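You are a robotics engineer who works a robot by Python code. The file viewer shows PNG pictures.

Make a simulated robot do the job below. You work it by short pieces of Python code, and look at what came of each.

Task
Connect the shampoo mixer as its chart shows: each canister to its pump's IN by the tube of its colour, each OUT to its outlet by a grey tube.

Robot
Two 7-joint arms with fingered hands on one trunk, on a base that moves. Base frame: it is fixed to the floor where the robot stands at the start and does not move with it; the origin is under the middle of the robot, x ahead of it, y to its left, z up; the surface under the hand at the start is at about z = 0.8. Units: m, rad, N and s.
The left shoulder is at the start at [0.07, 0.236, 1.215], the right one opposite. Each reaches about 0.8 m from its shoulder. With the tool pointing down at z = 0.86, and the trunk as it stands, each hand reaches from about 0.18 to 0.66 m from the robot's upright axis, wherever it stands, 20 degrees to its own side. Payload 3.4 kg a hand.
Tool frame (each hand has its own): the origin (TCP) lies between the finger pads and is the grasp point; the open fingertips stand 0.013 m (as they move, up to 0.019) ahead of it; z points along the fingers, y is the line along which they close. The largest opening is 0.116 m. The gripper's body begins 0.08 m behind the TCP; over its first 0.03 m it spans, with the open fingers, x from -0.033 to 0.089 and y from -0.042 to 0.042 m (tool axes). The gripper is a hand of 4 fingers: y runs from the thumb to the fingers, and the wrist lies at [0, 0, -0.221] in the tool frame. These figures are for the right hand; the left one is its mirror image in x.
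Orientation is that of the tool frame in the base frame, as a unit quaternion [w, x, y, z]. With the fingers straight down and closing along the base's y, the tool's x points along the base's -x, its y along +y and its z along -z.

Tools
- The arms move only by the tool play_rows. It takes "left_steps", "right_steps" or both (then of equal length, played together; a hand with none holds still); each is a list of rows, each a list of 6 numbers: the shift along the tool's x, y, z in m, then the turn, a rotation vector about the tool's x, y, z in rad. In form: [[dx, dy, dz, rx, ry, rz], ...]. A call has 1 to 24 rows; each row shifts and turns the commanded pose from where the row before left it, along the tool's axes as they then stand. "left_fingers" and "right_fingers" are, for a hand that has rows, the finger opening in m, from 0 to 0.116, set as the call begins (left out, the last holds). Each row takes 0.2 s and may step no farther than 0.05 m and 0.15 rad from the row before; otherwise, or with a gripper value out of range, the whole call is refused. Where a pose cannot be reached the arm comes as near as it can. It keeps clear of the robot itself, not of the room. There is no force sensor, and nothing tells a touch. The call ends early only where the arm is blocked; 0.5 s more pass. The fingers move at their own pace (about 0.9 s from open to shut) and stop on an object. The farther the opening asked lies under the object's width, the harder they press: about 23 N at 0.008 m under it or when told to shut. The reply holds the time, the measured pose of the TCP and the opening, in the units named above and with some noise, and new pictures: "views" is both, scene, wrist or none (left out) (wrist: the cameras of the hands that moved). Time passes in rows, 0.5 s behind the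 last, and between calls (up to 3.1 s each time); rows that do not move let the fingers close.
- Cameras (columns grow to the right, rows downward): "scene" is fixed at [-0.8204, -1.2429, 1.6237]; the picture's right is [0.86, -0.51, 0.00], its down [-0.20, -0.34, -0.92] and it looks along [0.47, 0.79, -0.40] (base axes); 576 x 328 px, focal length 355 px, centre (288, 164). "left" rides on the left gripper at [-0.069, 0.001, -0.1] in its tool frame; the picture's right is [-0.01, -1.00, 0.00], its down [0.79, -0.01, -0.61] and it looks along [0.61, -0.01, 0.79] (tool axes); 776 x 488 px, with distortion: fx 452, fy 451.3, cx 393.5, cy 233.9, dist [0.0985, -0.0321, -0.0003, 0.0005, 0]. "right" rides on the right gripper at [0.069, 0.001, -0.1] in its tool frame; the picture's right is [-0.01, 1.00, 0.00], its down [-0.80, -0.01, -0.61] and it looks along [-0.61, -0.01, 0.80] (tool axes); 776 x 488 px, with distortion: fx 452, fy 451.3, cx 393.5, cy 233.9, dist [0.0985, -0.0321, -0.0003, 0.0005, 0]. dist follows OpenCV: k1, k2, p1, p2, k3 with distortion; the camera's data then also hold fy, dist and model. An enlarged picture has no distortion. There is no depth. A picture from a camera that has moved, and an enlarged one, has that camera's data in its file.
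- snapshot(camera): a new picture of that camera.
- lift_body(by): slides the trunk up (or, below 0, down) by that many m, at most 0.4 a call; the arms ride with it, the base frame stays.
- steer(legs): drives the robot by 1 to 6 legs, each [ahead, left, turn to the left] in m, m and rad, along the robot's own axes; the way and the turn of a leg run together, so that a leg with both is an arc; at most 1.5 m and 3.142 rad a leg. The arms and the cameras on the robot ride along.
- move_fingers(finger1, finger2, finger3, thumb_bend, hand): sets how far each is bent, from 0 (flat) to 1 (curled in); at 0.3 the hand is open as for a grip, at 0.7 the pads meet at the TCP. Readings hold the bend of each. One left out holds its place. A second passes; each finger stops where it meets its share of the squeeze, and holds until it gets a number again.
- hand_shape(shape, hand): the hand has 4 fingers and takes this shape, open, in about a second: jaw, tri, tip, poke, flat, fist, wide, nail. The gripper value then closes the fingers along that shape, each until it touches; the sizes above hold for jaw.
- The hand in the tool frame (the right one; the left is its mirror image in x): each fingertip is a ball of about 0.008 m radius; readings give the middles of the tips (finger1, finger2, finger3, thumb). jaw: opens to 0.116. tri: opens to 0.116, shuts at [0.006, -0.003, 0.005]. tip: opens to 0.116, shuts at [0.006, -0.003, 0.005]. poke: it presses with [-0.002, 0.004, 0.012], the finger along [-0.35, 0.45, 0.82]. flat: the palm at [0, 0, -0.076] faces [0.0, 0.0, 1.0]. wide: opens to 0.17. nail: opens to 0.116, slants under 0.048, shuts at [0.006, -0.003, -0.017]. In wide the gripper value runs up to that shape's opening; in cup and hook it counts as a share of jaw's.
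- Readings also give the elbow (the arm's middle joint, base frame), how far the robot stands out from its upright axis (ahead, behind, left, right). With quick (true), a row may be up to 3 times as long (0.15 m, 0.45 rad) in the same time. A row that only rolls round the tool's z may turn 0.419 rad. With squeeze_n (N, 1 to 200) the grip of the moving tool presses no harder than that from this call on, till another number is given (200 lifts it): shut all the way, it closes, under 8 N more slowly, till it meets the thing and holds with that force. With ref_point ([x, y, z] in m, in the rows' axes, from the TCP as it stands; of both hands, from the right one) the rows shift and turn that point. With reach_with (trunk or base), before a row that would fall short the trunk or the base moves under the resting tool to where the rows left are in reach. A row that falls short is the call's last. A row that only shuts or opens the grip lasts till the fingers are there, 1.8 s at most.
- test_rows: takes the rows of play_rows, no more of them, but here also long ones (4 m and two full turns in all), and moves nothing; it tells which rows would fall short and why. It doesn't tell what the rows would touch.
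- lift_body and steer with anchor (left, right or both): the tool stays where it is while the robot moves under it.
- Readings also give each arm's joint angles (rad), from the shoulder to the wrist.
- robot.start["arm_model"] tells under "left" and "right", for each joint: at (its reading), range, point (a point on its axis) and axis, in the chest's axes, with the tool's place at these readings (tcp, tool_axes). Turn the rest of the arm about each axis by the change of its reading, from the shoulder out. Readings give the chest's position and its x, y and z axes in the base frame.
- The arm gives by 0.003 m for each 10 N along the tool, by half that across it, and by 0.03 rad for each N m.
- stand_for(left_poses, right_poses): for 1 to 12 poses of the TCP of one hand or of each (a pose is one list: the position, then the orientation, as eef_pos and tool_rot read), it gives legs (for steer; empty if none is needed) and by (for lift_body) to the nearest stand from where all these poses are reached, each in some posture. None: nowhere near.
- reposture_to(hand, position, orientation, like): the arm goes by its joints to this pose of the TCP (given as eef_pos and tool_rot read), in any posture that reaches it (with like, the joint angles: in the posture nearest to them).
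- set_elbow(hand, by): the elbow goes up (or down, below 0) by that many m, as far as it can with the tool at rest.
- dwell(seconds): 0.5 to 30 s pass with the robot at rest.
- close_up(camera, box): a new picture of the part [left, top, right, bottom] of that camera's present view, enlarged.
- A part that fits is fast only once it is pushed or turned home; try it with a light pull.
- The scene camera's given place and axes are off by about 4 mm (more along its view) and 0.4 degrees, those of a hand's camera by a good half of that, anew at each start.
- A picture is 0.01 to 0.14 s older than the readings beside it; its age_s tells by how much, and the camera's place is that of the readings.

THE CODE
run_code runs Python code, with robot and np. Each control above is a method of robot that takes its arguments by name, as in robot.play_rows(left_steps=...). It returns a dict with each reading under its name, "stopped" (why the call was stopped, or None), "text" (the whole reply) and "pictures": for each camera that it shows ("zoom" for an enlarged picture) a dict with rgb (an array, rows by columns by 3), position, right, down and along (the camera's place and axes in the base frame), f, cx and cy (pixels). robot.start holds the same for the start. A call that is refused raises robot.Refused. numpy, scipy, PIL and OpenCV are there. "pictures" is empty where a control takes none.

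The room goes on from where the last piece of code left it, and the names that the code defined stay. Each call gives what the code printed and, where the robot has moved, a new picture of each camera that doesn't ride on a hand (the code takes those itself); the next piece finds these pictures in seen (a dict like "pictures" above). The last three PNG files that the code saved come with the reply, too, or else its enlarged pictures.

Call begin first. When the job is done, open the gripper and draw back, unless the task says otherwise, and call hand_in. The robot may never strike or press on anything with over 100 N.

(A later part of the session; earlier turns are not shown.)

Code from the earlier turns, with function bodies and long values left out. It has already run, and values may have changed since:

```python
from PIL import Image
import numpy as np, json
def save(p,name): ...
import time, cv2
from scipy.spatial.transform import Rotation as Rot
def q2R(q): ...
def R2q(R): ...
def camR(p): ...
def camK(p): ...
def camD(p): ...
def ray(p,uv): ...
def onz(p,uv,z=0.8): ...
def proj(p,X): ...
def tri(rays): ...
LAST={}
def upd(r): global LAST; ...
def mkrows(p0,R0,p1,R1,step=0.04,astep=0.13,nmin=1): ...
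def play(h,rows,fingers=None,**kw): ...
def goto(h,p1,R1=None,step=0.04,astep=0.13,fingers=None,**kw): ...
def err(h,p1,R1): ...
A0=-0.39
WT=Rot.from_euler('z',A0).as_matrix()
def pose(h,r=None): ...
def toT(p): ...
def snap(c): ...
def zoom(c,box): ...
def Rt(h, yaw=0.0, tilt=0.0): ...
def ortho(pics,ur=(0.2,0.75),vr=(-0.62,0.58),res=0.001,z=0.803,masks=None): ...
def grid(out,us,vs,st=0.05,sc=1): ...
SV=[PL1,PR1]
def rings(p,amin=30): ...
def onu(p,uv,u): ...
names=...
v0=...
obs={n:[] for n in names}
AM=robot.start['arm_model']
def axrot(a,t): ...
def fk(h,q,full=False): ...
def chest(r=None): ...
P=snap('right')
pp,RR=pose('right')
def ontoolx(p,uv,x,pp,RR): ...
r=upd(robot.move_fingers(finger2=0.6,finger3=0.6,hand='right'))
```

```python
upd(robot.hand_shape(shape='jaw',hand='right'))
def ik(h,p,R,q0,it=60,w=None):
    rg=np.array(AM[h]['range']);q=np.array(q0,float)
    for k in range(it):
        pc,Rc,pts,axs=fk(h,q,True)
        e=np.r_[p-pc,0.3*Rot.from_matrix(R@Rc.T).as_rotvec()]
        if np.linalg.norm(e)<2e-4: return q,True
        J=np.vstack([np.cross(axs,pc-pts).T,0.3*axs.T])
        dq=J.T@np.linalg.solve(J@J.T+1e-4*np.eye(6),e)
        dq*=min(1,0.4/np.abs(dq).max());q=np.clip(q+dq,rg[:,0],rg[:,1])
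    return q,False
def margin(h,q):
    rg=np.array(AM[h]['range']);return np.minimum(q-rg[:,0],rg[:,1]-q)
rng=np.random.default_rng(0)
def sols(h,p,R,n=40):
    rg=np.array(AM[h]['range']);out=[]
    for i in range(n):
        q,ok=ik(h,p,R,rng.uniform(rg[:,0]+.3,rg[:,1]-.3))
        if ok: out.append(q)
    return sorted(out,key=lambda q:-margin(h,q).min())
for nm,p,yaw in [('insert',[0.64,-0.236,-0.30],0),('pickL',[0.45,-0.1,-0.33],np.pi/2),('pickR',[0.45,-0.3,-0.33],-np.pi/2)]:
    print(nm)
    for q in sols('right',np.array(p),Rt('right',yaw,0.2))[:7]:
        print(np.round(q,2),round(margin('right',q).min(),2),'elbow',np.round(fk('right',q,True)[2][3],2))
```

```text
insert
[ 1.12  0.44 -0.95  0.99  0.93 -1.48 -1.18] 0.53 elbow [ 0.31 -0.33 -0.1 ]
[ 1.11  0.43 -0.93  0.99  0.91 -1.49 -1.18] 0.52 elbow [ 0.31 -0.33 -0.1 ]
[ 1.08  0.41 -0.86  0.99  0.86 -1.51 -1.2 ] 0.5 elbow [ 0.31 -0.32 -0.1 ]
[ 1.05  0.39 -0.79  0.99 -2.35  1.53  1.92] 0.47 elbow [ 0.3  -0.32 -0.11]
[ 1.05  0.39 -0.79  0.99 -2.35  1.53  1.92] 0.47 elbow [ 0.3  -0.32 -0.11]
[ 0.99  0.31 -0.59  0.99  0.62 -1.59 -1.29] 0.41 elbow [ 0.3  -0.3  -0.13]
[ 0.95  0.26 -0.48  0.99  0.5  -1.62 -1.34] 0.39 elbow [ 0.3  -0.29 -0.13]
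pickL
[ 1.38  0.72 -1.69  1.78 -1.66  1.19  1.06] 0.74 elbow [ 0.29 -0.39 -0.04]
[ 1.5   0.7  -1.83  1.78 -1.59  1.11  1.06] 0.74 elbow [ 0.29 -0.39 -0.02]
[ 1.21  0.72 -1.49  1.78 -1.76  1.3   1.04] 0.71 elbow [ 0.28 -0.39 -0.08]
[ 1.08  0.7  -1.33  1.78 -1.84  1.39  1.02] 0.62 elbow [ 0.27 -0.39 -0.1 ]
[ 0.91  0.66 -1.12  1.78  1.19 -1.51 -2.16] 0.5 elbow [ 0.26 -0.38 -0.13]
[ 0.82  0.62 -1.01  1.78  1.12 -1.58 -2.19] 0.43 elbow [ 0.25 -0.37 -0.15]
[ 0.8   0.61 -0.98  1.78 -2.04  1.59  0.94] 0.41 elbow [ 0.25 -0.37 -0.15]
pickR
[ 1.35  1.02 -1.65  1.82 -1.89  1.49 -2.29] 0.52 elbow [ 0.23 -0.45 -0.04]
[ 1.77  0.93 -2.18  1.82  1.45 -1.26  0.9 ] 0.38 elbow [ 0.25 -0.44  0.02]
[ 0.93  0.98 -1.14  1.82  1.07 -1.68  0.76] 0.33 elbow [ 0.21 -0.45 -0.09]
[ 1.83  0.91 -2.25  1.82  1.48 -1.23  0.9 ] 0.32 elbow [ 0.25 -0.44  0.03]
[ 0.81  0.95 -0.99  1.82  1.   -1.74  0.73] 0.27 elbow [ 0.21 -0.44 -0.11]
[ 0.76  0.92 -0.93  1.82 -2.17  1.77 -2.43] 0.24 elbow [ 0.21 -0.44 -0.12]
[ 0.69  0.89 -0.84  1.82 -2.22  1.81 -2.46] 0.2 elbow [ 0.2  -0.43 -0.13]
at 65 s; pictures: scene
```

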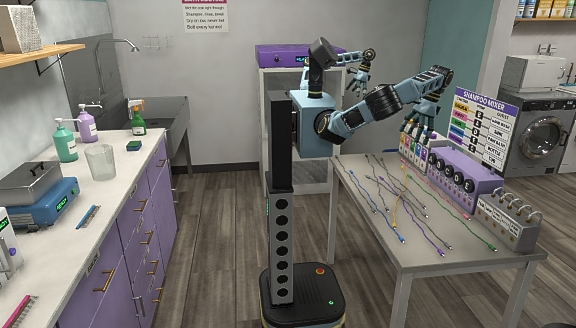

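```python
def toB(p,R): return [float(x) for x in WT@np.array(p)],R2q(WT@R)
def ikw(h,p,R,q0):
    c,C=chest();return ik(h,C.T@(np.array(p)-c),C.T@R,q0)
QN=np.array([1.3,0.7,-1.5,1.6,1.2,-1.4,-0.9])
upd(robot.hand_shape(shape='jaw',hand='left'))
for h,v in [('right',-0.28),('left',0.28)]:
    p=np.array([0.45,v,1.08]);R=Rt(h,0,0.2)
    q,ok=ikw(h,p,R,QN);print(h,q,ok)
    pb,qb=toB(p,R)
    try:
        r=upd(robot.reposture_to(hand=h,position=pb,orientation=qb,like=[float(x) for x in q]));print(r[h+'_joint angles'],err(h,p,R))
    except robot.Refused as e: print('refused',e)
```

```text
right [ 1.5274  1.2124 -1.2537  2.0512  1.5374 -1.6875 -0.7476] True
[1.484, 1.215, -1.215, 2.063, 1.525, -1.695, -0.744] (array([ 0.0011, -0.0008, -0.0004]), array([-0.002 ,  0.0035, -0.0007]))
left [ 1.5229  1.204  -1.2586  2.052   1.5285 -1.6837 -0.7386] True
[1.59, 1.227, -1.326, 2.066, 1.552, -1.663, -0.738] (array([ 0.0006, -0.0011,  0.0004]), array([-0.    ,  0.0039, -0.0005]))
at 75 s; pictures: scene
```

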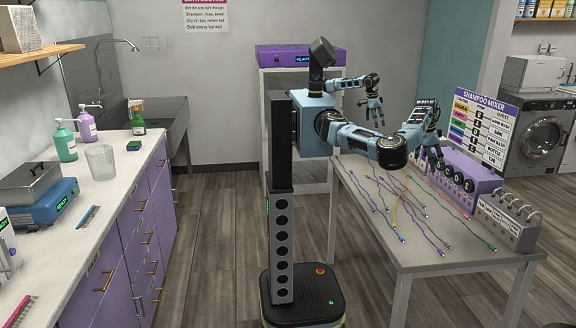

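```python
goto('right',[0.52,-0.15,0.96],Rt('right',0,0.2))
L=[]
for i in range(8):
    upd(robot.dwell(seconds=0.5)); s=snap('right'); p,R=pose('right')
    L.append(np.r_[p,Rot.from_matrix(R@Rt('right',0,0.2).T).as_rotvec(),R.T@(s['position']-p),Rot.from_matrix(R.T@camR(s)).as_rotvec()])
L=np.array(L);print(L);print(L.std(0)*1000)
t=time.time();z=zoom('right',[330,200,460,282]);print(time.time()-t)
print({k:v for k,v in s.items() if k!='rgb'});print({k:v for k,v in z.items() if k!='rgb'})
save(s,'a.png');save(z,'b.png')
```

```text
[[ 0.5183 -0.1478  0.9599 -0.0047 -0.0031 -0.0009  0.0706 -0.0003 -0.1012 -0.5065 -0.5115  1.521 ]
 [ 0.5185 -0.1479  0.96   -0.0047 -0.0031 -0.0009  0.0706 -0.0003 -0.1012 -0.5065 -0.5116  1.521 ]
 [ 0.5184 -0.1479  0.96   -0.0047 -0.0031 -0.0009  0.0705 -0.0003 -0.1012 -0.5065 -0.5115  1.521 ]
 [ 0.5184 -0.1479  0.96   -0.0047 -0.0031 -0.0009  0.0705 -0.0003 -0.1012 -0.5065 -0.5114  1.521 ]
 [ 0.5184 -0.1479  0.96   -0.0047 -0.0031 -0.0009  0.0705 -0.0003 -0.1012 -0.5065 -0.5115  1.521 ]
 [ 0.5184 -0.1479  0.96   -0.0047 -0.0031 -0.0009  0.0705 -0.0003 -0.1012 -0.5065 -0.5115  1.5209]
 [ 0.5184 -0.1479  0.96   -0.0047 -0.0031 -0.0009  0.0705 -0.0003 -0.1012 -0.5065 -0.5115  1.5209]
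 [ 0.5184 -0.1479  0.96   -0.0047 -0.0031 -0.0009  0.0705 -0.0003 -0.1012 -0.5065 -0.5115  1.5209]]
[0.0347 0.0314 0.0331 0.     0.     0.     0.0392 0.0165 0.008  0.0224 0.0388 0.0453]
0.7354798316955566
{'position': array([ 0.4289, -0.1477,  1.0449]), 'right': array([ 0.0115,  0.9999, -0.0022]), 'down': array([ 0.6582, -0.0059,  0.7529]), 'along': array([ 0.7528, -0.0101, -0.6582]), 'f': 452.0, 'cx': 393.5, 'cy': 233.9, 'fy': 451.3, 'dist': array([ 0.0985, -0.0321, -0.0003,  0.0005,  0.    ]), 'model': 'radial', 'age_s': 0.031}
{'position': array([ 0.4289, -0.1477,  1.0449]), 'right': array([ 0.0115,  0.9999, -0.0022]), 'down': array([ 0.6582, -0.0059,  0.7529]), 'along': array([ 0.7528, -0.0101, -0.6582]), 'f': 2684.4, 'cx': 379.2, 'cy': 201.3, 'age_s': 0.031}
at 81 s; pictures: scene, a.png, b.png
```

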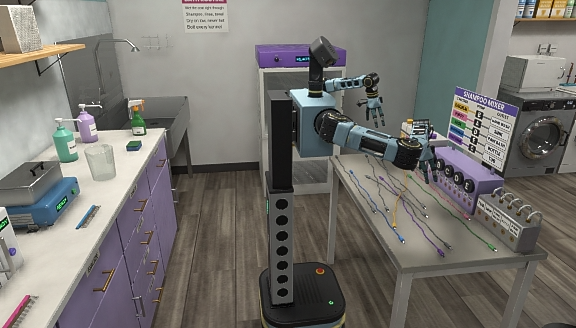

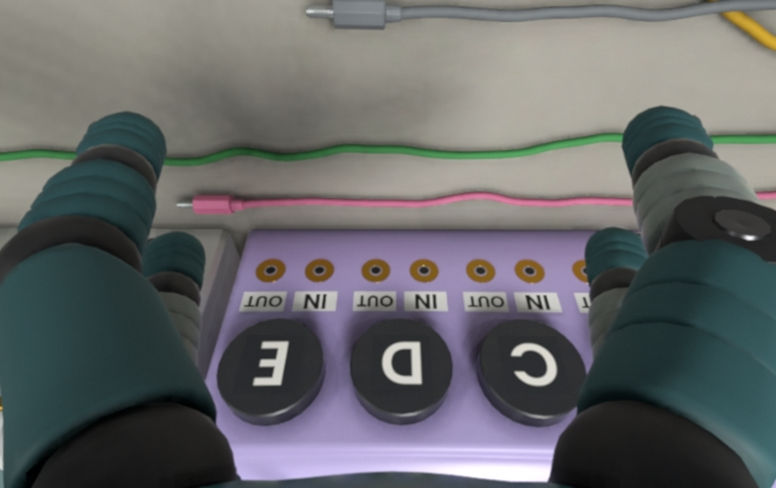

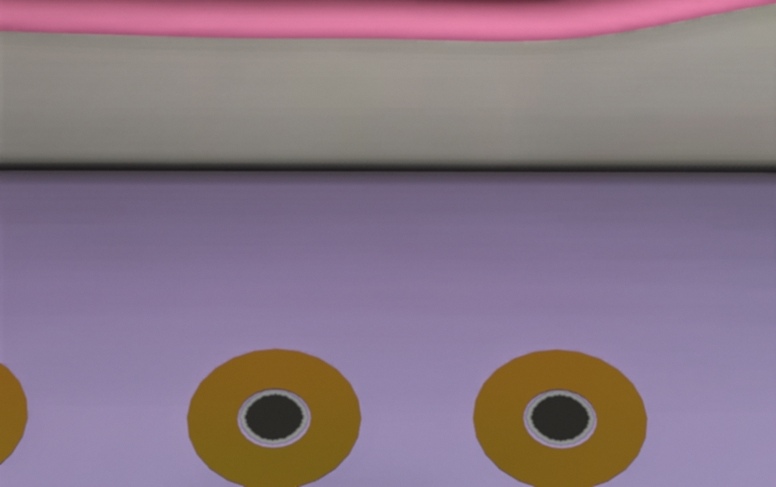

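```python
def rings(p,amin=30,up=3):
    im=cv2.resize(p['rgb'],None,fx=up,fy=up,interpolation=cv2.INTER_CUBIC) if up>1 else p['rgb']
    f=cv2.GaussianBlur(im,(0,0),1.0*up*0.6).astype(np.float32)
    s=(f[...,0]*0.6+f[...,1]*0.4-f[...,2])/(f.max(2)+10)
    m=((s>0.3)&(f[...,0]>f[...,1]*0.95)&(f[...,0]>40)).astype(np.uint8)
    cs,_=cv2.findContours(m,cv2.RETR_EXTERNAL,cv2.CHAIN_APPROX_NONE);out=[]
    for c in cs:
        a=cv2.contourArea(c)
        if a<amin*up*up or len(c)<8: continue
        e=cv2.fitEllipse(c);pts=c.reshape(-1,2)-np.array(e[0]);th=np.radians(e[2])
        q=pts@np.array([[np.cos(th),-np.sin(th)],[np.sin(th),np.cos(th)]])/(np.array(e[1])/2)
        dev=np.abs(np.linalg.norm(q,axis=1)-1)
        if dev.max()<0.09 and min(e[1])/max(e[1])>0.3:
            out.append((((e[0][0]+0.5)/up-0.5,(e[0][1]+0.5)/up-0.5),(e[1][0]/up,e[1][1]/up),e[2]))
    return out
def Rtr(h,yaw,tilt,roll=0.):
    f=np.array([np.cos(yaw),np.sin(yaw),0]);return Rot.from_rotvec(f*roll).as_matrix()@Rt(h,yaw,tilt)
CV=[]
def calview(h,p,R):
    goto(h,p,R);upd(robot.dwell(seconds=0.5));s=snap(h);e=err(h,np.array(p),R)
    CV.append(dict(h=h,pic=s,pose=pose(h),cmd=(np.array(p),R),q=LAST[h+'_joint angles'],chest=chest()))
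    print(h,p,len(rings(s)),np.round(e[0]*1000,1),np.round(e[1]*1000,0),LAST['trunk travel left (down, up)'])
upd(robot.move_fingers(finger1=0,thumb_bend=0,finger2=0.2,finger3=0.2,hand='right'))
for p,yaw,tilt,roll in [([0.58,-0.15,0.90],0,0.2,0),([0.58,-0.28,0.88],0,0.2,0),([0.56,-0.40,0.90],0,0.25,0),([0.54,-0.42,0.92],0.6,0.2,0),([0.54,-0.25,0.92],0.7,0.3,0),([0.54,-0.2,0.92],-0.6,0.2,0),([0.52,-0.05,0.94],-0.6,0.3,0),([0.56,-0.02,0.90],0,0.25,0),([0.52,-0.2,0.97],0,0.2,0.4),([0.52,-0.2,0.97],0,0.2,-0.3),([0.55,-0.22,1.04],0,-0.1,0),([0.42,-0.25,0.95],0,0.45,0),([0.45,-0.3,1.05],0,0.2,0)]:
    calview('right',p,Rtr('right',yaw,tilt,roll))
save(CV[4]['pic'],'a.png')
```

```text
right [0.58, -0.15, 0.9] 6 [ 0.6 -1.1  0.2] [ 1.  0. -2.] [-0.724, 0.216]
right [0.58, -0.28, 0.88] 4 [-1.2 -1.3 -0.1] [2. 1. 4.] [-0.724, 0.216]
right [0.56, -0.4, 0.9] 5 [ 1.6  1.6 -0.4] [-3.  4.  0.] [-0.724, 0.216]
right [0.54, -0.42, 0.92] 8 [ 0.5 -0.5  1.2] [ 3. -4.  2.] [-0.724, 0.216]
right [0.54, -0.25, 0.92] 10 [-0.1  1.1 -1. ] [-1.  6. -5.] [-0.724, 0.216]
right [0.54, -0.2, 0.92] 8 [-1.  -0.7  1.2] [ 2. -6.  2.] [-0.724, 0.216]
right [0.52, -0.05, 0.94] 11 [ 0.1  0.5 -0.6] [-3. -3.  1.] [-0.724, 0.216]
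right [0.56, -0.02, 0.9] 6 [ 0.5 -0.5 -0.3] [1. 5. 1.] [-0.724, 0.216]
right [0.52, -0.2, 0.97] 11 [-0.6 -2.2 -0.6] [-7. -2. -6.] [-0.724, 0.216]
right [0.52, -0.2, 0.97] 10 [-0.4  3.1  1.4] [2. 1. 4.] [-0.724, 0.216]
right [0.55, -0.22, 1.04] 8 [ 0.4 -2.7 -1. ] [-1. -2.  3.] [-0.724, 0.216]
right [0.42, -0.25, 0.95] 9 [-0.3  1.  -0.1] [ 4.  2. -8.] [-0.724, 0.216]
right [0.45, -0.3, 1.05] 12 [-0.4  2.8 -0.4] [2. 2. 2.] [-0.724, 0.216]
at 110 s; pictures: scene, a.png
```

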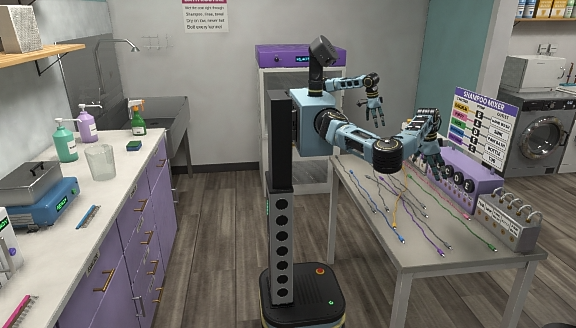

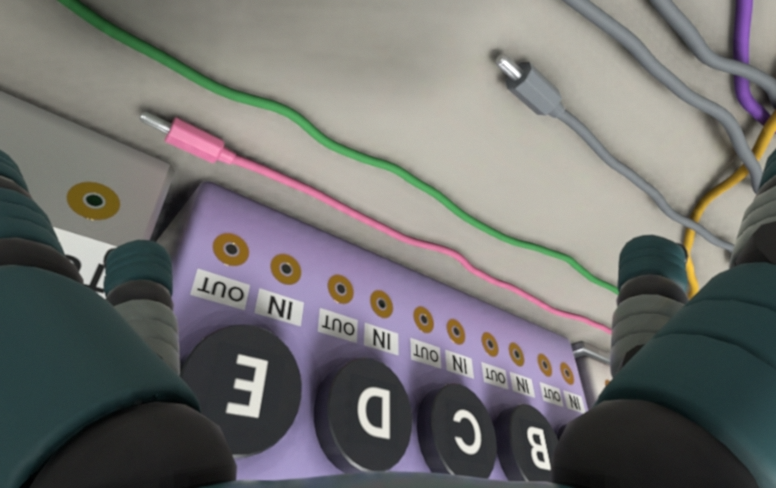

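```python
upd(robot.move_fingers(finger1=0,thumb_bend=0,finger2=0.2,finger3=0.2,hand='left'))
print(LAST['left_fingertips'])
goto('right',[0.45,-0.36,1.05],Rt('right',0,0.2))
for p,yaw,tilt,roll in [([0.58,0.15,0.90],0,0.2,0),([0.58,0.28,0.88],0,0.2,0),([0.56,0.38,0.90],0,0.25,0),([0.54,0.42,0.92],-0.6,0.2,0),([0.54,0.25,0.92],-0.7,0.3,0),([0.54,0.2,0.92],0.6,0.2,0),([0.52,0.05,0.94],0.6,0.3,0),([0.56,0.02,0.90],0,0.25,0),([0.52,0.2,0.97],0,0.2,-0.4),([0.52,0.2,0.97],0,0.2,0.3),([0.55,0.22,1.04],0,-0.1,0),([0.42,0.25,0.95],0,0.45,0),([0.45,0.3,1.05],0,0.2,0)]:
    calview('left',p,Rtr('left',yaw,tilt,roll))
save(CV[17]['pic'],'a.png');save(CV[18]['pic'],'b.png')
from scipy.optimize import least_squares
P0=np.array([[0.702+0.011*v,v,0.843+0.008*v] for v in v0])
OB=[]
for i,c in enumerate(CV):
    uv=proj(c['pic'],P0)
    for e in rings(c['pic']):
        d=np.linalg.norm(uv-np.array(e[0]),axis=1);j=d.argmin()
        if d[j]<0.7*min(e[1])+4: OB.append((i,j,np.array(e[0])))
print(len(OB))
def corr(pic,x):
    p=dict(pic);Rc=camR(pic);p['position']=pic['position']+Rc@x[:3];Rn=Rc@Rot.from_rotvec(x[3:6]).as_matrix()
    p['right'],p['down'],p['along']=Rn.T;return p
def resid(x,free=False):
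    cal={'right':x[:6],'left':x[6:12]};P=x[12:72].reshape(20,3);out=[]
    for i,c in enumerate(CV):
        o=[b for b in OB if b[0]==i];cx=cal[c['h']]+(x[72+6*i:78+6*i] if free else 0)
        out.append((proj(corr(c['pic'],cx),P[[b[1] for b in o]])-np.array([b[2] for b in o])).ravel()/0.15)
    if free: out.append((x[72:].reshape(-1,6)/np.array([.0005]*3+[.0015]*3)).ravel())
    return np.concatenate(out)
s1=least_squares(resid,np.r_[np.zeros(12),P0.ravel()],x_scale=1e-3);print('rms px',np.sqrt(np.mean(s1.fun**2))*0.15);print(s1.x[:12]*1000)
s2=least_squares(resid,np.r_[s1.x,np.zeros(6*len(CV))],x_scale=1e-3,args=(True,));print('rms px',np.sqrt(np.mean(s2.fun[:2*len(OB)]**2))*0.15);print(s2.x[:12]*1000)
print(s2.x[72:].reshape(-1,6).std(0)*1000)
for n,p in zip(names,s2.x[12:72].reshape(20,3)): print(n,p)
```

```text
[[-0.0191, 0.091, -0.0107], [0.019, 0.0751, 0.0008], [0.0192, -0.0752, 0.0019], [-0.0188, -0.0914, -0.0102]]
left [0.58, 0.15, 0.9] 4 [-2.  -0.1 -1.2] [-1. -0.  1.] [-0.724, 0.216]
left [0.58, 0.28, 0.88] 3 [2.  0.9 0.8] [ 7. -1.  0.] [-0.724, 0.216]
left [0.56, 0.38, 0.9] 3 [-1.4 -0.3  1.2] [-4.  2. -4.] [-0.724, 0.216]
left [0.54, 0.42, 0.92] 5 [0.2 0.3 0.5] [-3. -2.  1.] [-0.724, 0.216]
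left [0.54, 0.25, 0.92] 10 [ 1.1 -1.6 -2.6] [5. 3. 6.] [-0.724, 0.216]
left [0.54, 0.2, 0.92] 5 [-0.1  0.3 -0.5] [ 4.  1. -8.] [-0.724, 0.216]
left [0.52, 0.05, 0.94] 9 [0.8 0.4 0.5] [-2.  0.  5.] [-0.724, 0.216]
left [0.56, 0.02, 0.9] 6 [-0.5 -0.4 -0.1] [-3. -0. -4.] [-0.724, 0.216]
left [0.52, 0.2, 0.97] 11 [-2.   1.2  1.8] [-3. -6. -0.] [-0.724, 0.216]
left [0.52, 0.2, 0.97] 6 [ 0.9 -0.4  0.2] [ 3.  8. -0.] [-0.724, 0.216]
left [0.55, 0.22, 1.04] 6 [-0.  -0.3 -0.8] [-5. -5. -1.] [-0.724, 0.216]
left [0.42, 0.25, 0.95] 6 [-1.3  0.9  1.6] [ 3. -1.  7.] [-0.724, 0.216]
left [0.45, 0.3, 1.05] 7 [ 1.2 -0.2 -1.5] [-2.  6. -7.] [-0.724, 0.216]
188
rms px 0.6811133633893062
[ 0.5599  0.4717 -1.5001 -2.5718 -1.2789 -0.3925 -0.9245 -1.355  -1.6159 -1.7759  4.634  -0.6752]
rms px 0.032096083412905485
[ 0.7789  0.0042 -1.8902 -4.7073 -0.8153  0.4238 -0.1836 -0.5355 -1.1629 -1.1937  2.5052 -0.5771]
[0.3499 0.2818 0.485  0.7179 0.7671 0.7232]
pawbath [ 0.6947 -0.5047  0.8461]
bottle [ 0.6956 -0.4569  0.8459]
handwash [ 0.6963 -0.409   0.8458]
sink [ 0.697  -0.3611  0.8456]
tub [ 0.6977 -0.3131  0.8455]
Eout [ 0.6987 -0.2432  0.8454]
Ein [ 0.6992 -0.2073  0.8453]
Dout [ 0.6997 -0.1653  0.8453]
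Din [ 0.7003 -0.1294  0.8452]
Cout [ 0.7009 -0.0875  0.8451]
Cin [ 0.7013 -0.0516  0.8451]
Bout [ 0.7019 -0.0096  0.8451]
Bin [0.7024 0.0263 0.845 ]
Aout [0.703  0.0682 0.8449]
Ain [0.7035 0.1041 0.8449]
purple [0.7046 0.1839 0.8448]
blue [0.7056 0.2517 0.8447]
green [0.7065 0.3195 0.8446]
pink [0.7075 0.3873 0.8445]
yellow [0.7084 0.4551 0.8444]
at 141 s; pictures: scene, a.png, b.png
```

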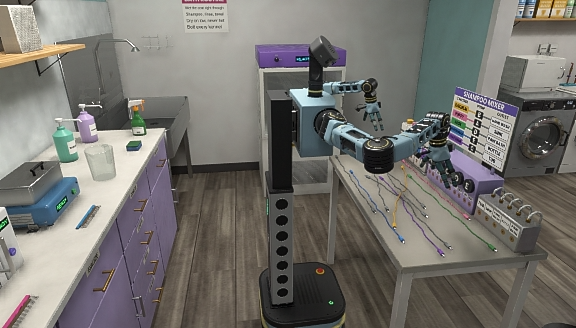

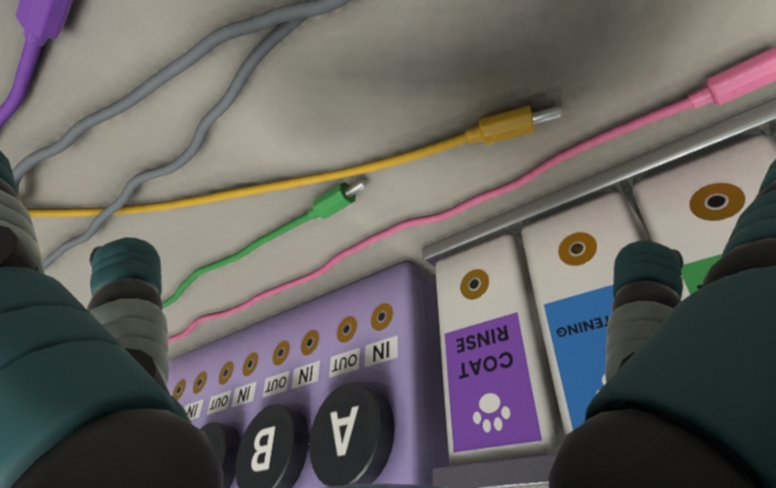

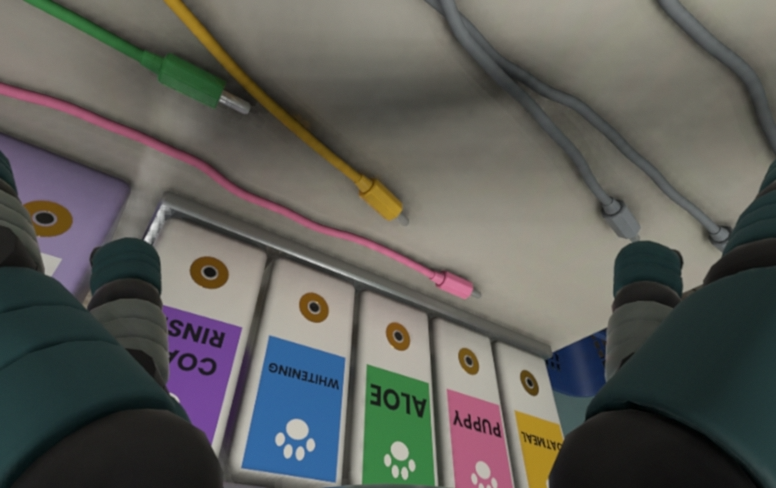

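```python
dA=-0.0143;Rd=Rot.from_euler('z',dA).as_matrix()
def rotpic(p):
    for k in ['position','right','down','along']: p[k]=Rd.T@p[k]
for c in CV:
    rotpic(c['pic']);c['pose']=(Rd.T@c['pose'][0],Rd.T@c['pose'][1]);c['chest']=(Rd.T@c['chest'][0],Rd.T@c['chest'][1])
for p in SV: rotpic(p)
A0+=dA;WT=Rot.from_euler('z',A0).as_matrix()
def ports(y):
    u,z,yaw,va,vb,vc=y
    vs=np.r_[va+0.048*np.arange(5),vb+np.array([0,.036,.078,.114,.156,.192,.234,.27,.312,.348]),vc+0.068*np.arange(5)]
    return np.stack([u+yaw*vs,vs,np.full(20,z)],1)
def resid2(x):
    return resid(np.r_[x[:12],ports(x[12:18]).ravel(),x[18:]],True)
s3=least_squares(resid2,np.r_[s2.x[:12],0.702,0.845,0,-0.495,-0.233,0.194,s2.x[72:]],x_scale=1e-3)
print('rms',np.sqrt(np.mean(s3.fun[:2*len(OB)]**2))*0.15,s3.x[:12]*1000,s3.x[12:18]);print(s3.x[18:].reshape(-1,6).std(0)*1000)
CAL={'right':s3.x[:6],'left':s3.x[6:12]};PP=ports(s3.x[12:18]);PORT=dict(zip(names,PP));UF=s3.x[12]
for i,c in enumerate(CV): c['cp']=corr(c['pic'],CAL[c['h']]+s3.x[18+6*i:24+6*i])
# camera mount (calibrated) in tool frame
MNT={}
for h in ['right','left']:
    T=np.array([c['pose'][1].T@(corr(c['pic'],CAL[h])['position']-c['pose'][0]) for c in CV if c['h']==h])
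    RR=Rot.from_matrix([c['pose'][1].T@camR(corr(c['pic'],CAL[h])) for c in CV if c['h']==h])
    MNT[h]=(T.mean(0),RR.mean().as_matrix());print(h,T.mean(0),T.std(0),(RR*RR.mean().inv()).as_rotvec().std(0))
def samp(p,X):
    uv=proj(p,X.reshape(-1,3)).astype(np.float32).reshape(X.shape[:2]+(2,));return cv2.remap(p['rgb'],uv[...,0],uv[...,1],cv2.INTER_CUBIC)
def face(p,u,vr,zr,res=0.0005):
    Z,V=np.meshgrid(np.arange(zr[1],zr[0],-res),np.arange(vr[1],vr[0],-res),indexing='ij');return samp(p,np.stack([np.full(Z.shape,u),V,Z],-1))
def ncc(a,b):
    a=a.astype(float).mean(2);b=b.astype(float).mean(2);a-=a.mean();b-=b.mean();return (a*b).sum()/np.sqrt((a*a).sum()*(b*b).sum())
print([(round(u,3),round(ncc(face(CV[4]['cp'],u,(-0.24,-0.19),(0.90,0.95)),face(CV[10]['cp'],u,(-0.24,-0.19),(0.90,0.95))),2)) for u in np.arange(0.675,0.70,0.002)])
Image.fromarray(np.vstack([face(CV[12]['cp'],0.684,(-0.4,0.0),(0.8,1.0)),face(CV[12]['cp'],UF,(-0.4,0.0),(0.8,1.0))])).save('a.png')
```

```text
rms 0.03628892002462184 [ 0.0431 -0.3488 -2.0268 -4.4053  0.5747  2.0614  0.0747 -0.4794 -1.9152 -1.4382  3.3878  0.698 ] [ 0.7021  0.8449  0.0001 -0.4956 -0.2336  0.1943]
[0.3905 0.2857 0.5538 0.7218 0.8039 0.733 ]
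right [ 0.0721  0.     -0.1016] [0.0008 0.0009 0.0006] [0.0013 0.0009 0.0014]
left [-0.0714  0.0009 -0.1004] [0.0008 0.001  0.0008] [0.0018 0.0015 0.0016]
[(np.float64(0.675), np.float64(0.16)), (np.float64(0.677), np.float64(0.16)), (np.float64(0.679), np.float64(0.2)), (np.float64(0.681), np.float64(0.38)), (np.float64(0.683), np.float64(0.67)), (np.float64(0.685), np.float64(0.94)), (np.float64(0.687), np.float64(0.89)), (np.float64(0.689), np.float64(0.61)), (np.float64(0.691), np.float64(0.36)), (np.float64(0.693), np.float64(0.22)), (np.float64(0.695), np.float64(0.2)), (np.float64(0.697), np.float64(0.24)), (np.float64(0.699), np.float64(0.28))]
at 141 s; pictures: a.png
```

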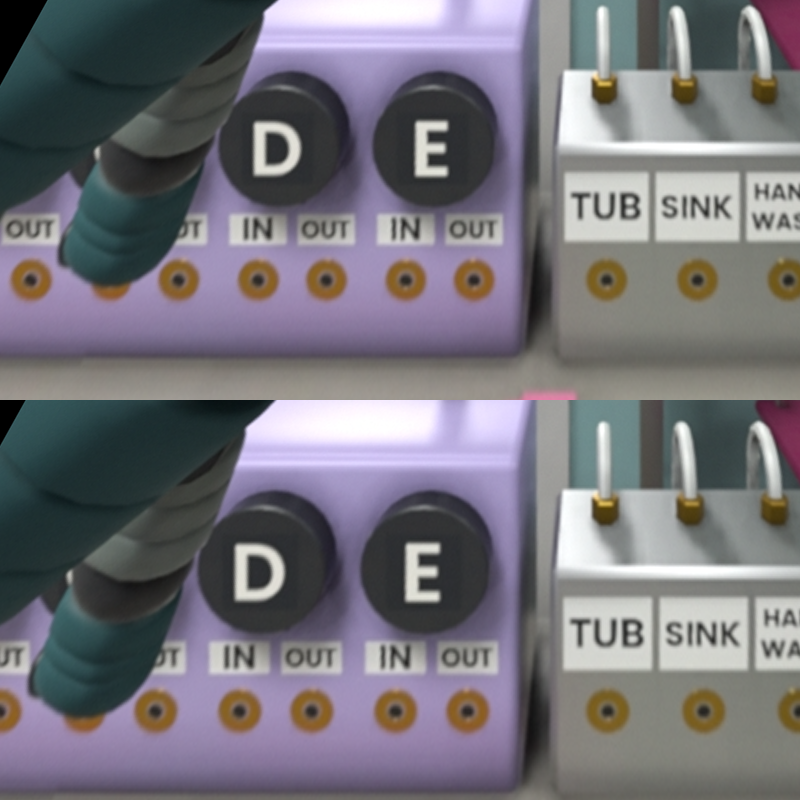

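```python
def csnap(h): return corr(snap(h),CAL[h])
def czoom(h,box): return corr(zoom(h,box),CAL[h])
def zat(h,X,s=None,w=130):
    s=s or csnap(h);uv=proj(s,X)[0];hh=w*488/776
    x0=np.clip(uv[0]-w/2,0,776-w);y0=np.clip(uv[1]-hh/2,0,488-hh)
    return czoom(h,[round(x0),round(y0),round(x0+w),round(y0+hh)])
o,us,vs=ortho([corr(p,CAL[h]) for p,h in zip(SV,['left','right','right','right','left','left'])],z=0.807)
Xp=Rd.T@np.array([0.425,-0.495,0.807]);print(Xp)
ZP=[]
for off,yaw,tilt in [([0.03,0,0.10],0,-0.6),([-0.09,0,0.06],0,0.3),([0,-0.09,0.06],np.pi/2,0.3)]:
    goto('right',Xp+np.array(off)+[0,0,0.05],Rt('right',yaw,tilt))
    goto('right',Xp+np.array(off),Rt('right',yaw,tilt));upd(robot.dwell(seconds=0.5))
    z=zat('right',Xp,w=160);ZP.append(z);save(z,'p%d.png'%len(ZP));print(z['position'],z['f'],LAST['right_joint angles'])
goto('right',[0.45,-0.36,1.0],Rt('right',0,0.2))
```

```text
[ 0.432  -0.4889  0.807 ]
[ 0.4604 -0.4875  1.0537] 2197.5 [1.349, 0.564, -1.379, 0.194, 1.241, -1.953, -1.958]
[ 0.2421 -0.4874  0.9446] 2179.7 [1.311, 1.936, -1.833, 2.051, 1.347, -0.782, -1.377]
[ 0.3576 -0.6347  0.9795] 2200.6 [1.389, 1.592, -1.714, 1.344, 1.963, -1.201, -3.004]
at 155 s; pictures: scene, p1.png, p2.png, p3.png
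```

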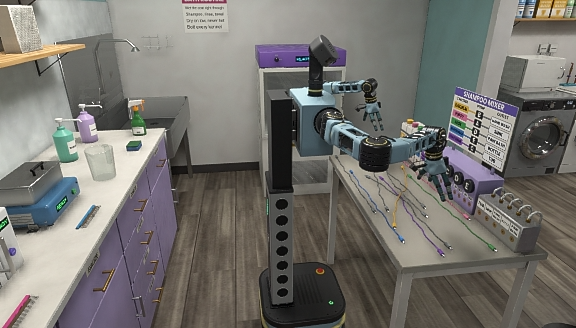

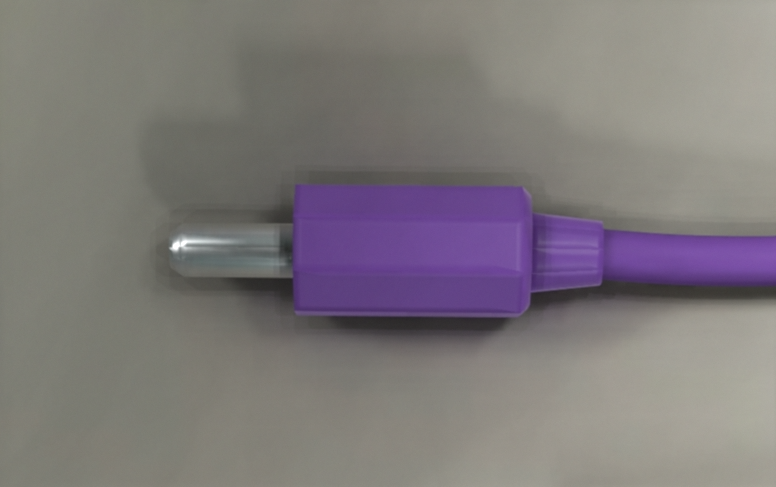

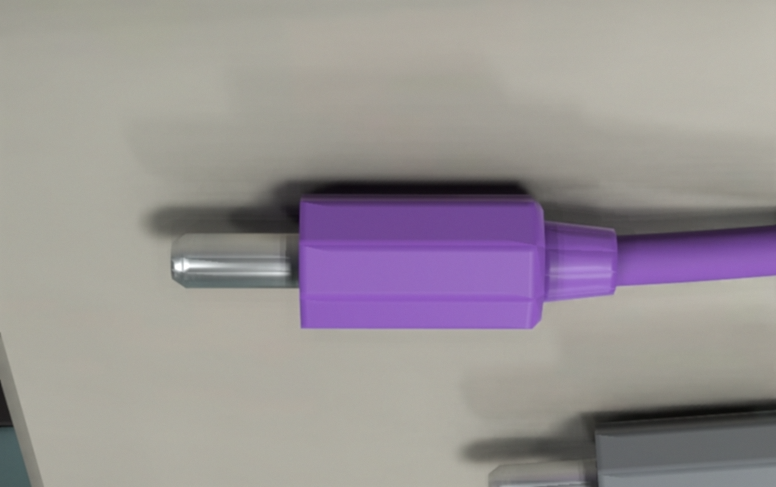

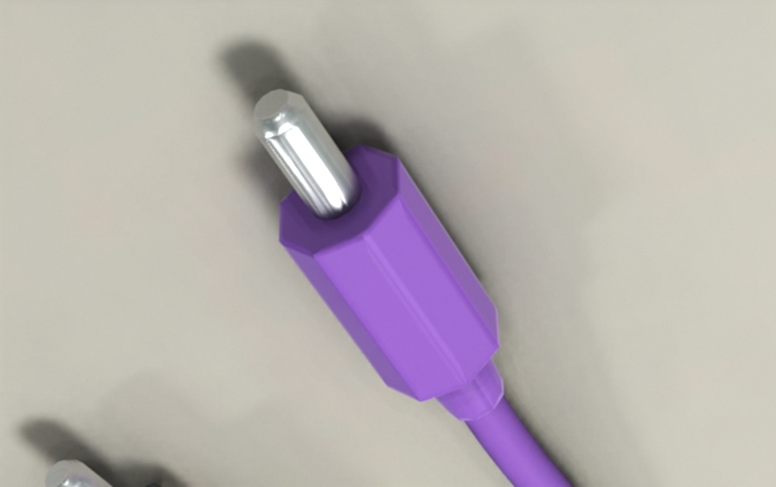

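```python
print(tri([ray(ZP[0],(169,250)),ray(ZP[1],(172,261)),ray(ZP[2],(271,103))]))
print(tri([ray(ZP[0],(603,254)),ray(ZP[1],(617,261))]))
print(tri([ray(ZP[0],(295,250)),ray(ZP[1],(301,262))]))
print(pose('right'),LAST['right_joint angles'])
def tips(h): return np.array(LAST[h+'_fingertips'])
for b in [0.55,0.6,0.62,0.65,0.7,0.75,0.6]:
    upd(robot.move_fingers(finger2=b,finger3=b,hand='right'));a=tips('right')[1:3].copy();upd(robot.dwell(seconds=1.5));print(b,a.ravel(),tips('right')[1:3].ravel(),LAST['right_bend'])
upd(robot.hand_shape(shape='nail',hand='right'))
play('right',[[0]*6]*6,fingers=0.025);print(tips('right').ravel())
for b in [0.5,0.6,0.65]:
    upd(robot.move_fingers(finger2=b,finger3=b,hand='right'));a=tips('right')[1:3].copy();upd(robot.dwell(seconds=1.5));print(b,a.ravel(),tips('right').ravel(),LAST['right_bend'])
save(snap('right'),'a.png')
```

```text
(array([ 0.4327, -0.5124,  0.8086]), [0.00055224988133823, 0.0004044891556272842, 0.00019549198564112243])
(array([ 0.4338, -0.4645,  0.8082]), [0.0003985872891125584, 0.00039858728911259546])
(array([ 0.433 , -0.4986,  0.8085]), [0.00040965905464420863, 0.0004096590546441042])
(array([ 0.4476, -0.3602,  0.9993]), array([[-0.9794,  0.003 ,  0.2018],
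       [ 0.0023,  1.    , -0.0036],
       [-0.2018, -0.0031, -0.9794]])) [1.457, 1.47, -1.463, 2.047, 1.44, -1.405, -0.97]
0.55 [-0.0198  0.0472  0.0092 -0.019  -0.046   0.0084] [-0.0186  0.0292  0.0053 -0.0185 -0.0296  0.0055] [0.01, 0.55, 0.55, 0.0]
0.6 [-0.0191  0.023   0.0043 -0.0184 -0.0229  0.0052] [-0.0191  0.023   0.0043 -0.0184 -0.0229  0.0052] [0.01, 0.6, 0.6, 0.0]
0.62 [-0.0191  0.0205  0.0038 -0.0189 -0.0204  0.0054] [-0.0191  0.0205  0.0038 -0.0189 -0.0204  0.0054] [0.01, 0.62, 0.62, 0.0]
0.65 [-0.019   0.0154  0.0047 -0.0193 -0.0156  0.005 ] [-0.019   0.0154  0.0047 -0.0193 -0.0156  0.005 ] [0.01, 0.65, 0.65, 0.0]
0.7 [-0.0184  0.0089  0.0055 -0.0189 -0.0079  0.0045] [-0.0184  0.0089  0.0055 -0.0189 -0.0079  0.0045] [0.01, 0.7, 0.7, 0.0]
0.75 [-0.0194  0.0061  0.0021 -0.0191 -0.0052  0.0016] [-0.0194  0.0061  0.0021 -0.0191 -0.0052  0.0016] [0.01, 0.72, 0.71, 0.0]
0.6 [-0.0184  0.0208  0.0056 -0.0198 -0.0228  0.0042] [-0.0189  0.0219  0.0054 -0.0198 -0.0228  0.0042] [0.01, 0.6, 0.6, 0.0]
[ 0.0192  0.0192 -0.0173 -0.0189  0.021  -0.017  -0.0191 -0.02   -0.0162  0.0185 -0.02   -0.0164]
0.5 [-0.0181  0.0177 -0.0068 -0.0187 -0.0179 -0.007 ] [ 0.0192  0.0192 -0.0173 -0.0194  0.0334  0.0034 -0.0193 -0.0341  0.0044  0.0185 -0.02   -0.0164] [0.66, 0.52, 0.52, 0.48]
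0.6 [-0.0191  0.0231  0.0053 -0.0191 -0.022   0.0055] [ 0.0192  0.0192 -0.0173 -0.0191  0.0231  0.0053 -0.0191 -0.022   0.0055  0.0185 -0.02   -0.0164] [0.66, 0.6, 0.6, 0.48]
0.65 [-0.019   0.0165  0.0057 -0.0191 -0.0154  0.0055] [ 0.0192  0.0192 -0.0173 -0.019   0.0147  0.0047 -0.0191 -0.0154  0.0055  0.0185 -0.02   -0.0164] [0.66, 0.65, 0.65, 0.48]
at 183 s; pictures: scene, a.png
```

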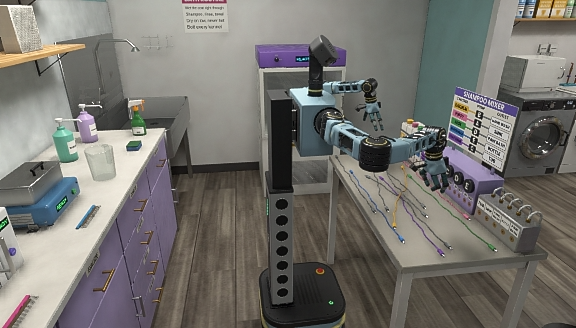

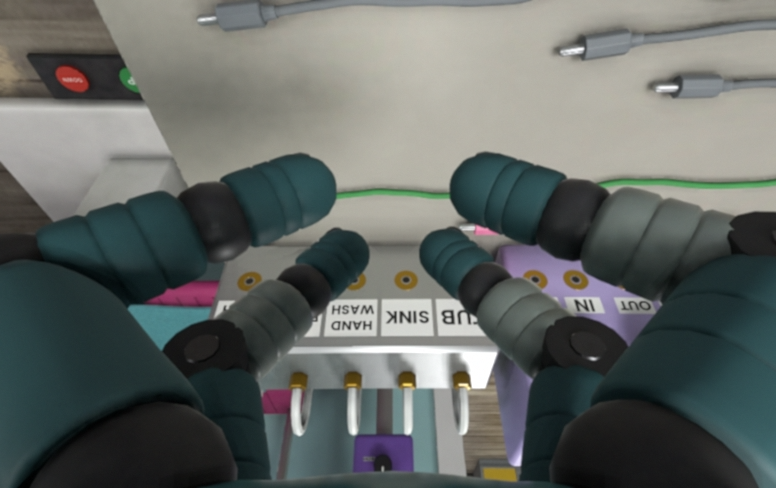

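```python
from scipy.optimize import minimize
from scipy.ndimage import map_coordinates
ZT=0.8008;ZP0=0.808
def ringpts(x,r,n,ph=0.):
    a=ph+np.arange(n)*2*np.pi/n;return np.stack([np.full(n,x),r*np.cos(a),r*np.sin(a)],1)
RB=0.00705/np.cos(np.pi/8)
BODY=np.vstack([ringpts(0,RB,8,np.pi/8),ringpts(-0.0248,RB,8,np.pi/8),ringpts(-0.026,RB-0.0012,8,np.pi/8)])
PIN=np.vstack([ringpts(0,.003,16),ringpts(0.0127,.003,16),ringpts(0.014,.0019,16)])
REL=np.vstack([ringpts(-0.026,.0044,16),ringpts(-0.034,.0036,16)])
def Rplug(yaw,pitch=0.,roll=0.): return Rot.from_euler('ZYX',[yaw,-pitch,roll]).as_matrix()
def feat(pic,sig):
    f=np.log(cv2.GaussianBlur(pic['rgb'].astype(np.float32),(0,0),sig)+8)
    return np.stack([f[...,0]-f[...,1],f[...,2]-f[...,1],0.18*f.mean(2)],-1)
def fingermask(pic):
    f=cv2.GaussianBlur(pic['rgb'].astype(np.float32),(0,0),2)+4
    m=(f[...,0]/f[...,1]<0.80)&(np.abs(f[...,2]/f[...,1]-1.02)<0.17)
    m=cv2.morphologyEx(m.astype(np.uint8),cv2.MORPH_OPEN,np.ones((7,7),np.uint8))
    return cv2.dilate(m,np.ones((9,9),np.uint8))>0
def outline(pic,B,R,step=6,usepin=True):
    # silhouette samples: model point, and the two model ends of its edge
    parts=[BODY,REL,PIN];hs=[];cam=R.T@(pic['position']-B)
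    for M in parts:
        uv=proj(pic,B+M@R.T).astype(np.float32);idx=cv2.convexHull(uv,returnPoints=False).ravel();hs.append((uv,idx))
    order={0:[1] if cam[0]<-0.026 else ([2] if cam[0]>0 else []),1:[] if cam[0]<-0.026 else [0],2:[] if cam[0]>0 else [0]}
    S=[]
    for k,(M,(uv,idx)) in enumerate(zip(parts,hs)):
        if k==2 and not usepin: continue
        for a,b in zip(idx,np.roll(idx,-1)):
            if k==1 and M[a,0]==M[b,0]: continue
            if k==2 and M[a,0]==0 and M[b,0]==0: continue
            L=np.linalg.norm(uv[a]-uv[b]);n=max(1,int(L/step))
            for t in (np.arange(n)+.5)/n:
                q=uv[a]*(1-t)+uv[b]*t
                if any(cv2.pointPolygonTest(hs[j][0][hs[j][1]],(float(q[0]),float(q[1])),True)>-2 for j in range(3) if j!=k): continue
                S.append(np.r_[M[a]*(1-t)+M[b]*t,M[b]-M[a],k])
    return np.array(S)
def sproj(pic,B,R,S):
    uv=proj(pic,B+S[:,:3]@R.T);t=proj(pic,B+(S[:,:3]+0.01*S[:,3:6])@R.T)-uv;t/=np.linalg.norm(t,axis=1)[:,None]+1e-12
    return uv,np.stack([t[:,1],-t[:,0]],1)
def sampf(F,uv): return cv2.remap(F,uv[...,0].astype(np.float32),uv[...,1].astype(np.float32),cv2.INTER_LINEAR,borderMode=cv2.BORDER_REPLICATE)
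def edgefit(pic,fun,x0,sig,ranges=(16,10,6,4),usepin=True,xp=None):
    x=np.array(x0,float);xp=x.copy() if xp is None else np.array(xp,float);sig=np.array(sig,float);fm=fingermask(pic);F=feat(pic,1.5)
    for rg in ranges:
        B,R=fun(x);S=outline(pic,B,R,4,usepin);uv,n=sproj(pic,B,R,S)
        ts=np.arange(-rg-1,rg+1.01,0.5);Q=uv[:,None]+ts[None,:,None]*n[:,None]
        V=sampf(F,Q);g=np.linalg.norm(V[:,4:]-V[:,:-4],axis=2);tt=ts[2:-2]
        bad=sampf(fm.astype(np.float32),Q)[:,2:-2]>0.1;g[bad]=0
        j=(g*np.exp(-0.5*(tt/rg)**2)).argmax(1);gm=g[np.arange(len(j)),j];H,W=fm.shape
        ok=(gm>0.012)&~bad[:,len(tt)//2]&(uv[:,0]>2)&(uv[:,0]<W-2)&(uv[:,1]>2)&(uv[:,1]<H-2)
        E=(uv+tt[j][:,None]*n)[ok];S=S[ok];n=n[ok];w=np.minimum(gm[ok]/0.04,1)
        def rs(x):
            B,R=fun(x);d=((proj(pic,B+S[:,:3]@R.T)-E)*n).sum(1);c=max(1.5,rg/3)
            return np.r_[w*np.sign(d)*c*np.sqrt(np.log1p((d/c)**2))/3,(x-xp)/sig]
        x=least_squares(rs,x,x_scale=sig).x
    B,R=fun(x);d=((proj(pic,B+S[:,:3]@R.T)-E)*n).sum(1)
    return x,(len(d),float(np.median(np.abs(d))),float((np.abs(d)<2.5).mean()))
def coarse(pic,B,yaw,dp=0.008,dy=0.25,pitch=0):
    F=feat(pic,3);fm=fingermask(pic).astype(np.float32);best=(-1,)
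    for y in yaw+np.arange(-dy,dy+1e-6,0.05):
        R=Rplug(y,pitch);Bc=B-0.013*Rplug(yaw,pitch)[:,0]+0.013*R[:,0];S=outline(pic,Bc,R,8,False);uv,n=sproj(pic,Bc,R,S)
        D=np.array([[a,b,0] for a in np.arange(-dp,dp+1e-6,0.0007) for b in np.arange(-dp,dp+1e-6,0.0007)])
        sh=proj(pic,Bc+D)-proj(pic,Bc);Q=uv[None]+sh[:,None]
        g=np.linalg.norm(sampf(F,Q+4*n)-sampf(F,Q-4*n),axis=2)*(1-sampf(fm,Q));sc=np.sqrt(np.minimum(g,0.3)).mean(1);k=sc.argmax()
        if sc[k]>best[0]: best=(sc[k],Bc+D[k],y)
    return best[1],best[2]
def overlay(pic,B,R,img=None,col=(255,0,0)):
    im=(pic['rgb'] if img is None else img).copy();S=outline(pic,B,R,5);uv,_=sproj(pic,B,R,S)
    for q in uv: cv2.circle(im,(int(round(q[0])),int(round(q[1]))),1,col,-1)
    return im
def fit_table(pic,B,yaw,dp=0.008,dy=0.25):
    B=np.array([B[0],B[1],ZP0])
    if dp: B,yaw=coarse(pic,B,yaw,dp,dy)
    fun=lambda x:(np.array([x[0],x[1],ZP0]),Rplug(x[2],x[3],x[4]))
    x,q=edgefit(pic,fun,[B[0],B[1],yaw,0,0],[.003,.003,.1,.01,.1],ranges=(10,6,4),usepin=False)
    return fun(x)+(x,q)
ims=[]
for z in ZP:
    t=time.time();B,R,x,q=fit_table(z,[0.436,-0.495],-1.5);print(x,q,time.time()-t);ims.append(overlay(z,B,R)[60:440,130:650])
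Image.fromarray(np.hstack(ims)).save('a.png')
```

```text
[ 0.433  -0.499  -1.5929  0.0018 -0.0435] (176, 0.029126367382263665, 1.0) 0.8034448623657227
[ 0.434  -0.4984 -1.5901  0.0051  0.2012] (178, 0.35302806528525954, 0.9943820224719101) 0.29372644424438477
[ 0.4333 -0.4977 -1.5964  0.0066 -0.2424] (152, 0.44246238611495825, 0.9078947368421053) 0.2984888553619385
at 183 s; pictures: a.png
```

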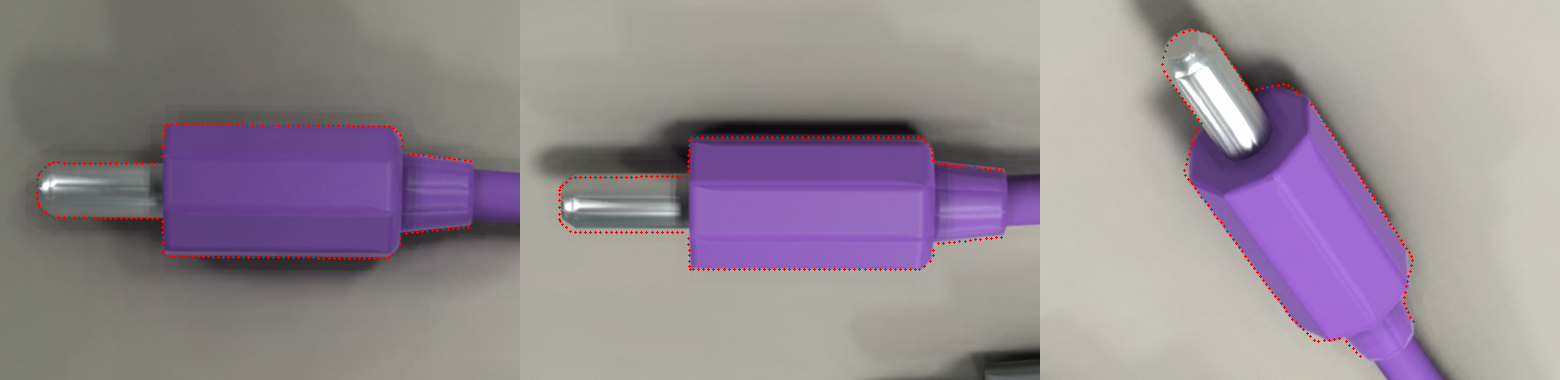

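```python
RB=0.0070/np.cos(np.pi/8)
BODY=np.vstack([ringpts(0,RB,8,np.pi/8),ringpts(-0.0248,RB,8,np.pi/8),ringpts(-0.026,RB-0.0012,8,np.pi/8)])
def fit_table(pic,B,yaw,dp=0.008,dy=0.25):
    B=np.array([B[0],B[1],ZP0])
    if dp: B,yaw=coarse(pic,B,yaw,dp,dy)
    fun=lambda x:(np.array([x[0],x[1],ZP0]),Rplug(x[2],x[3],x[4]))
    x,q=edgefit(pic,fun,[B[0],B[1],yaw,0,0],[.003,.003,.1,.004,.02],ranges=(10,6,4),usepin=False)
    return fun(x)+(x,q)
GP={'right':np.array([-0.019,0,0.005]),'left':np.array([0.019,0,0.005])}
def cam2tool(h,s):
    R=camR(s)@MNT[h][1].T;return s['position']-R@MNT[h][0],R
def mpose(h): return cam2tool(h,csnap(h))
def gpose(h):
    p,R=mpose(h);return p+R@GP[h],R
class Halt(Exception): pass
def gmove(h,G,R1=None,step=0.04,astep=0.13,check=True,cur=None,tol=0.006,**kw):
    G0,R0=cur or gpose(h);R1=R0 if R1 is None else R1;G=np.array(G,float)
    rv=Rot.from_matrix(R0.T@R1).as_rotvec();n=int(max(1,np.ceil(np.linalg.norm(G-G0)/step),np.ceil(np.linalg.norm(rv)/astep)))
    rows=[];pp=G0-R0@GP[h];Rp=R0
    for i in range(1,n+1):
        Ri=R0@Rot.from_rotvec(rv*i/n).as_matrix();pi=G0+(G-G0)*i/n-Ri@GP[h]
        rows.append([float(x) for x in np.r_[Rp.T@(pi-pp),rv/n]]);pp,Rp=pi,Ri
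    for i in range(0,n,24):
        if check and (n>1):
            t=robot.test_rows(**{h+'_steps':rows[i:i+24]})['text']
            if not t.startswith('every row is in reach'): raise Halt(t)
        r=play(h,rows[i:i+24],**kw)
        if r.get('stopped'): raise Halt(r['stopped'])
    p,R=pose(h);e=np.linalg.norm(p+R@GP[h]-G);ea=np.linalg.norm(Rot.from_matrix(R@R1.T).as_rotvec())
    if e>tol or ea>0.04: print('OFF',h,p+R@GP[h]-G,ea,r['text'][:300])
    return r
def tuck(h,b=0.58):
    upd(robot.hand_shape(shape='nail',hand=h));play(h,[[0]*6]*7,fingers=0.028)
    upd(robot.move_fingers(finger2=b,finger3=b,hand=h));upd(robot.dwell(seconds=2))
def front(h,b,wait=0.5):
    upd(robot.move_fingers(finger2=b,finger3=b,hand=h))
    if wait: upd(robot.dwell(seconds=wait))
    return tips(h)[1:3]
def circ(pic,X,r,im,col=(255,255,0)):
    d=X-pic['position'];d/=np.linalg.norm(d);a=np.cross(d,[0.3,0.5,0.8]);a/=np.linalg.norm(a);b=np.cross(d,a)
    t=np.linspace(0,2*np.pi,40)[:,None]
    for q in proj(pic,X+r*(np.cos(t)*a+np.sin(t)*b)): cv2.circle(im,(int(round(q[0])),int(round(q[1]))),1,col,-1)
ims=[]
for h in ['right','left']:
    tuck(h);T=front(h,0.65,1.5);print(h,tips(h).ravel())
    s=csnap(h);p,R=cam2tool(h,s);z=zat(h,p+R@GP[h],s,w=170);im=z['rgb'].copy()
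    for sy in (1,-1): circ(z,p+R@(GP[h]+[0,sy*0.015,0]),0.008,im)
    ims.append(im)
Image.fromarray(np.hstack(ims)).save('a.png')
```

```text
right [ 0.0192  0.0219 -0.0169 -0.0187  0.0165  0.0036 -0.0185 -0.0152  0.005   0.0186 -0.0215 -0.0176]
left [-0.0186  0.022  -0.017   0.0185  0.0155  0.0052  0.0187 -0.0158  0.0037 -0.0188 -0.0224 -0.0178]
at 203 s; pictures: scene, a.png
```

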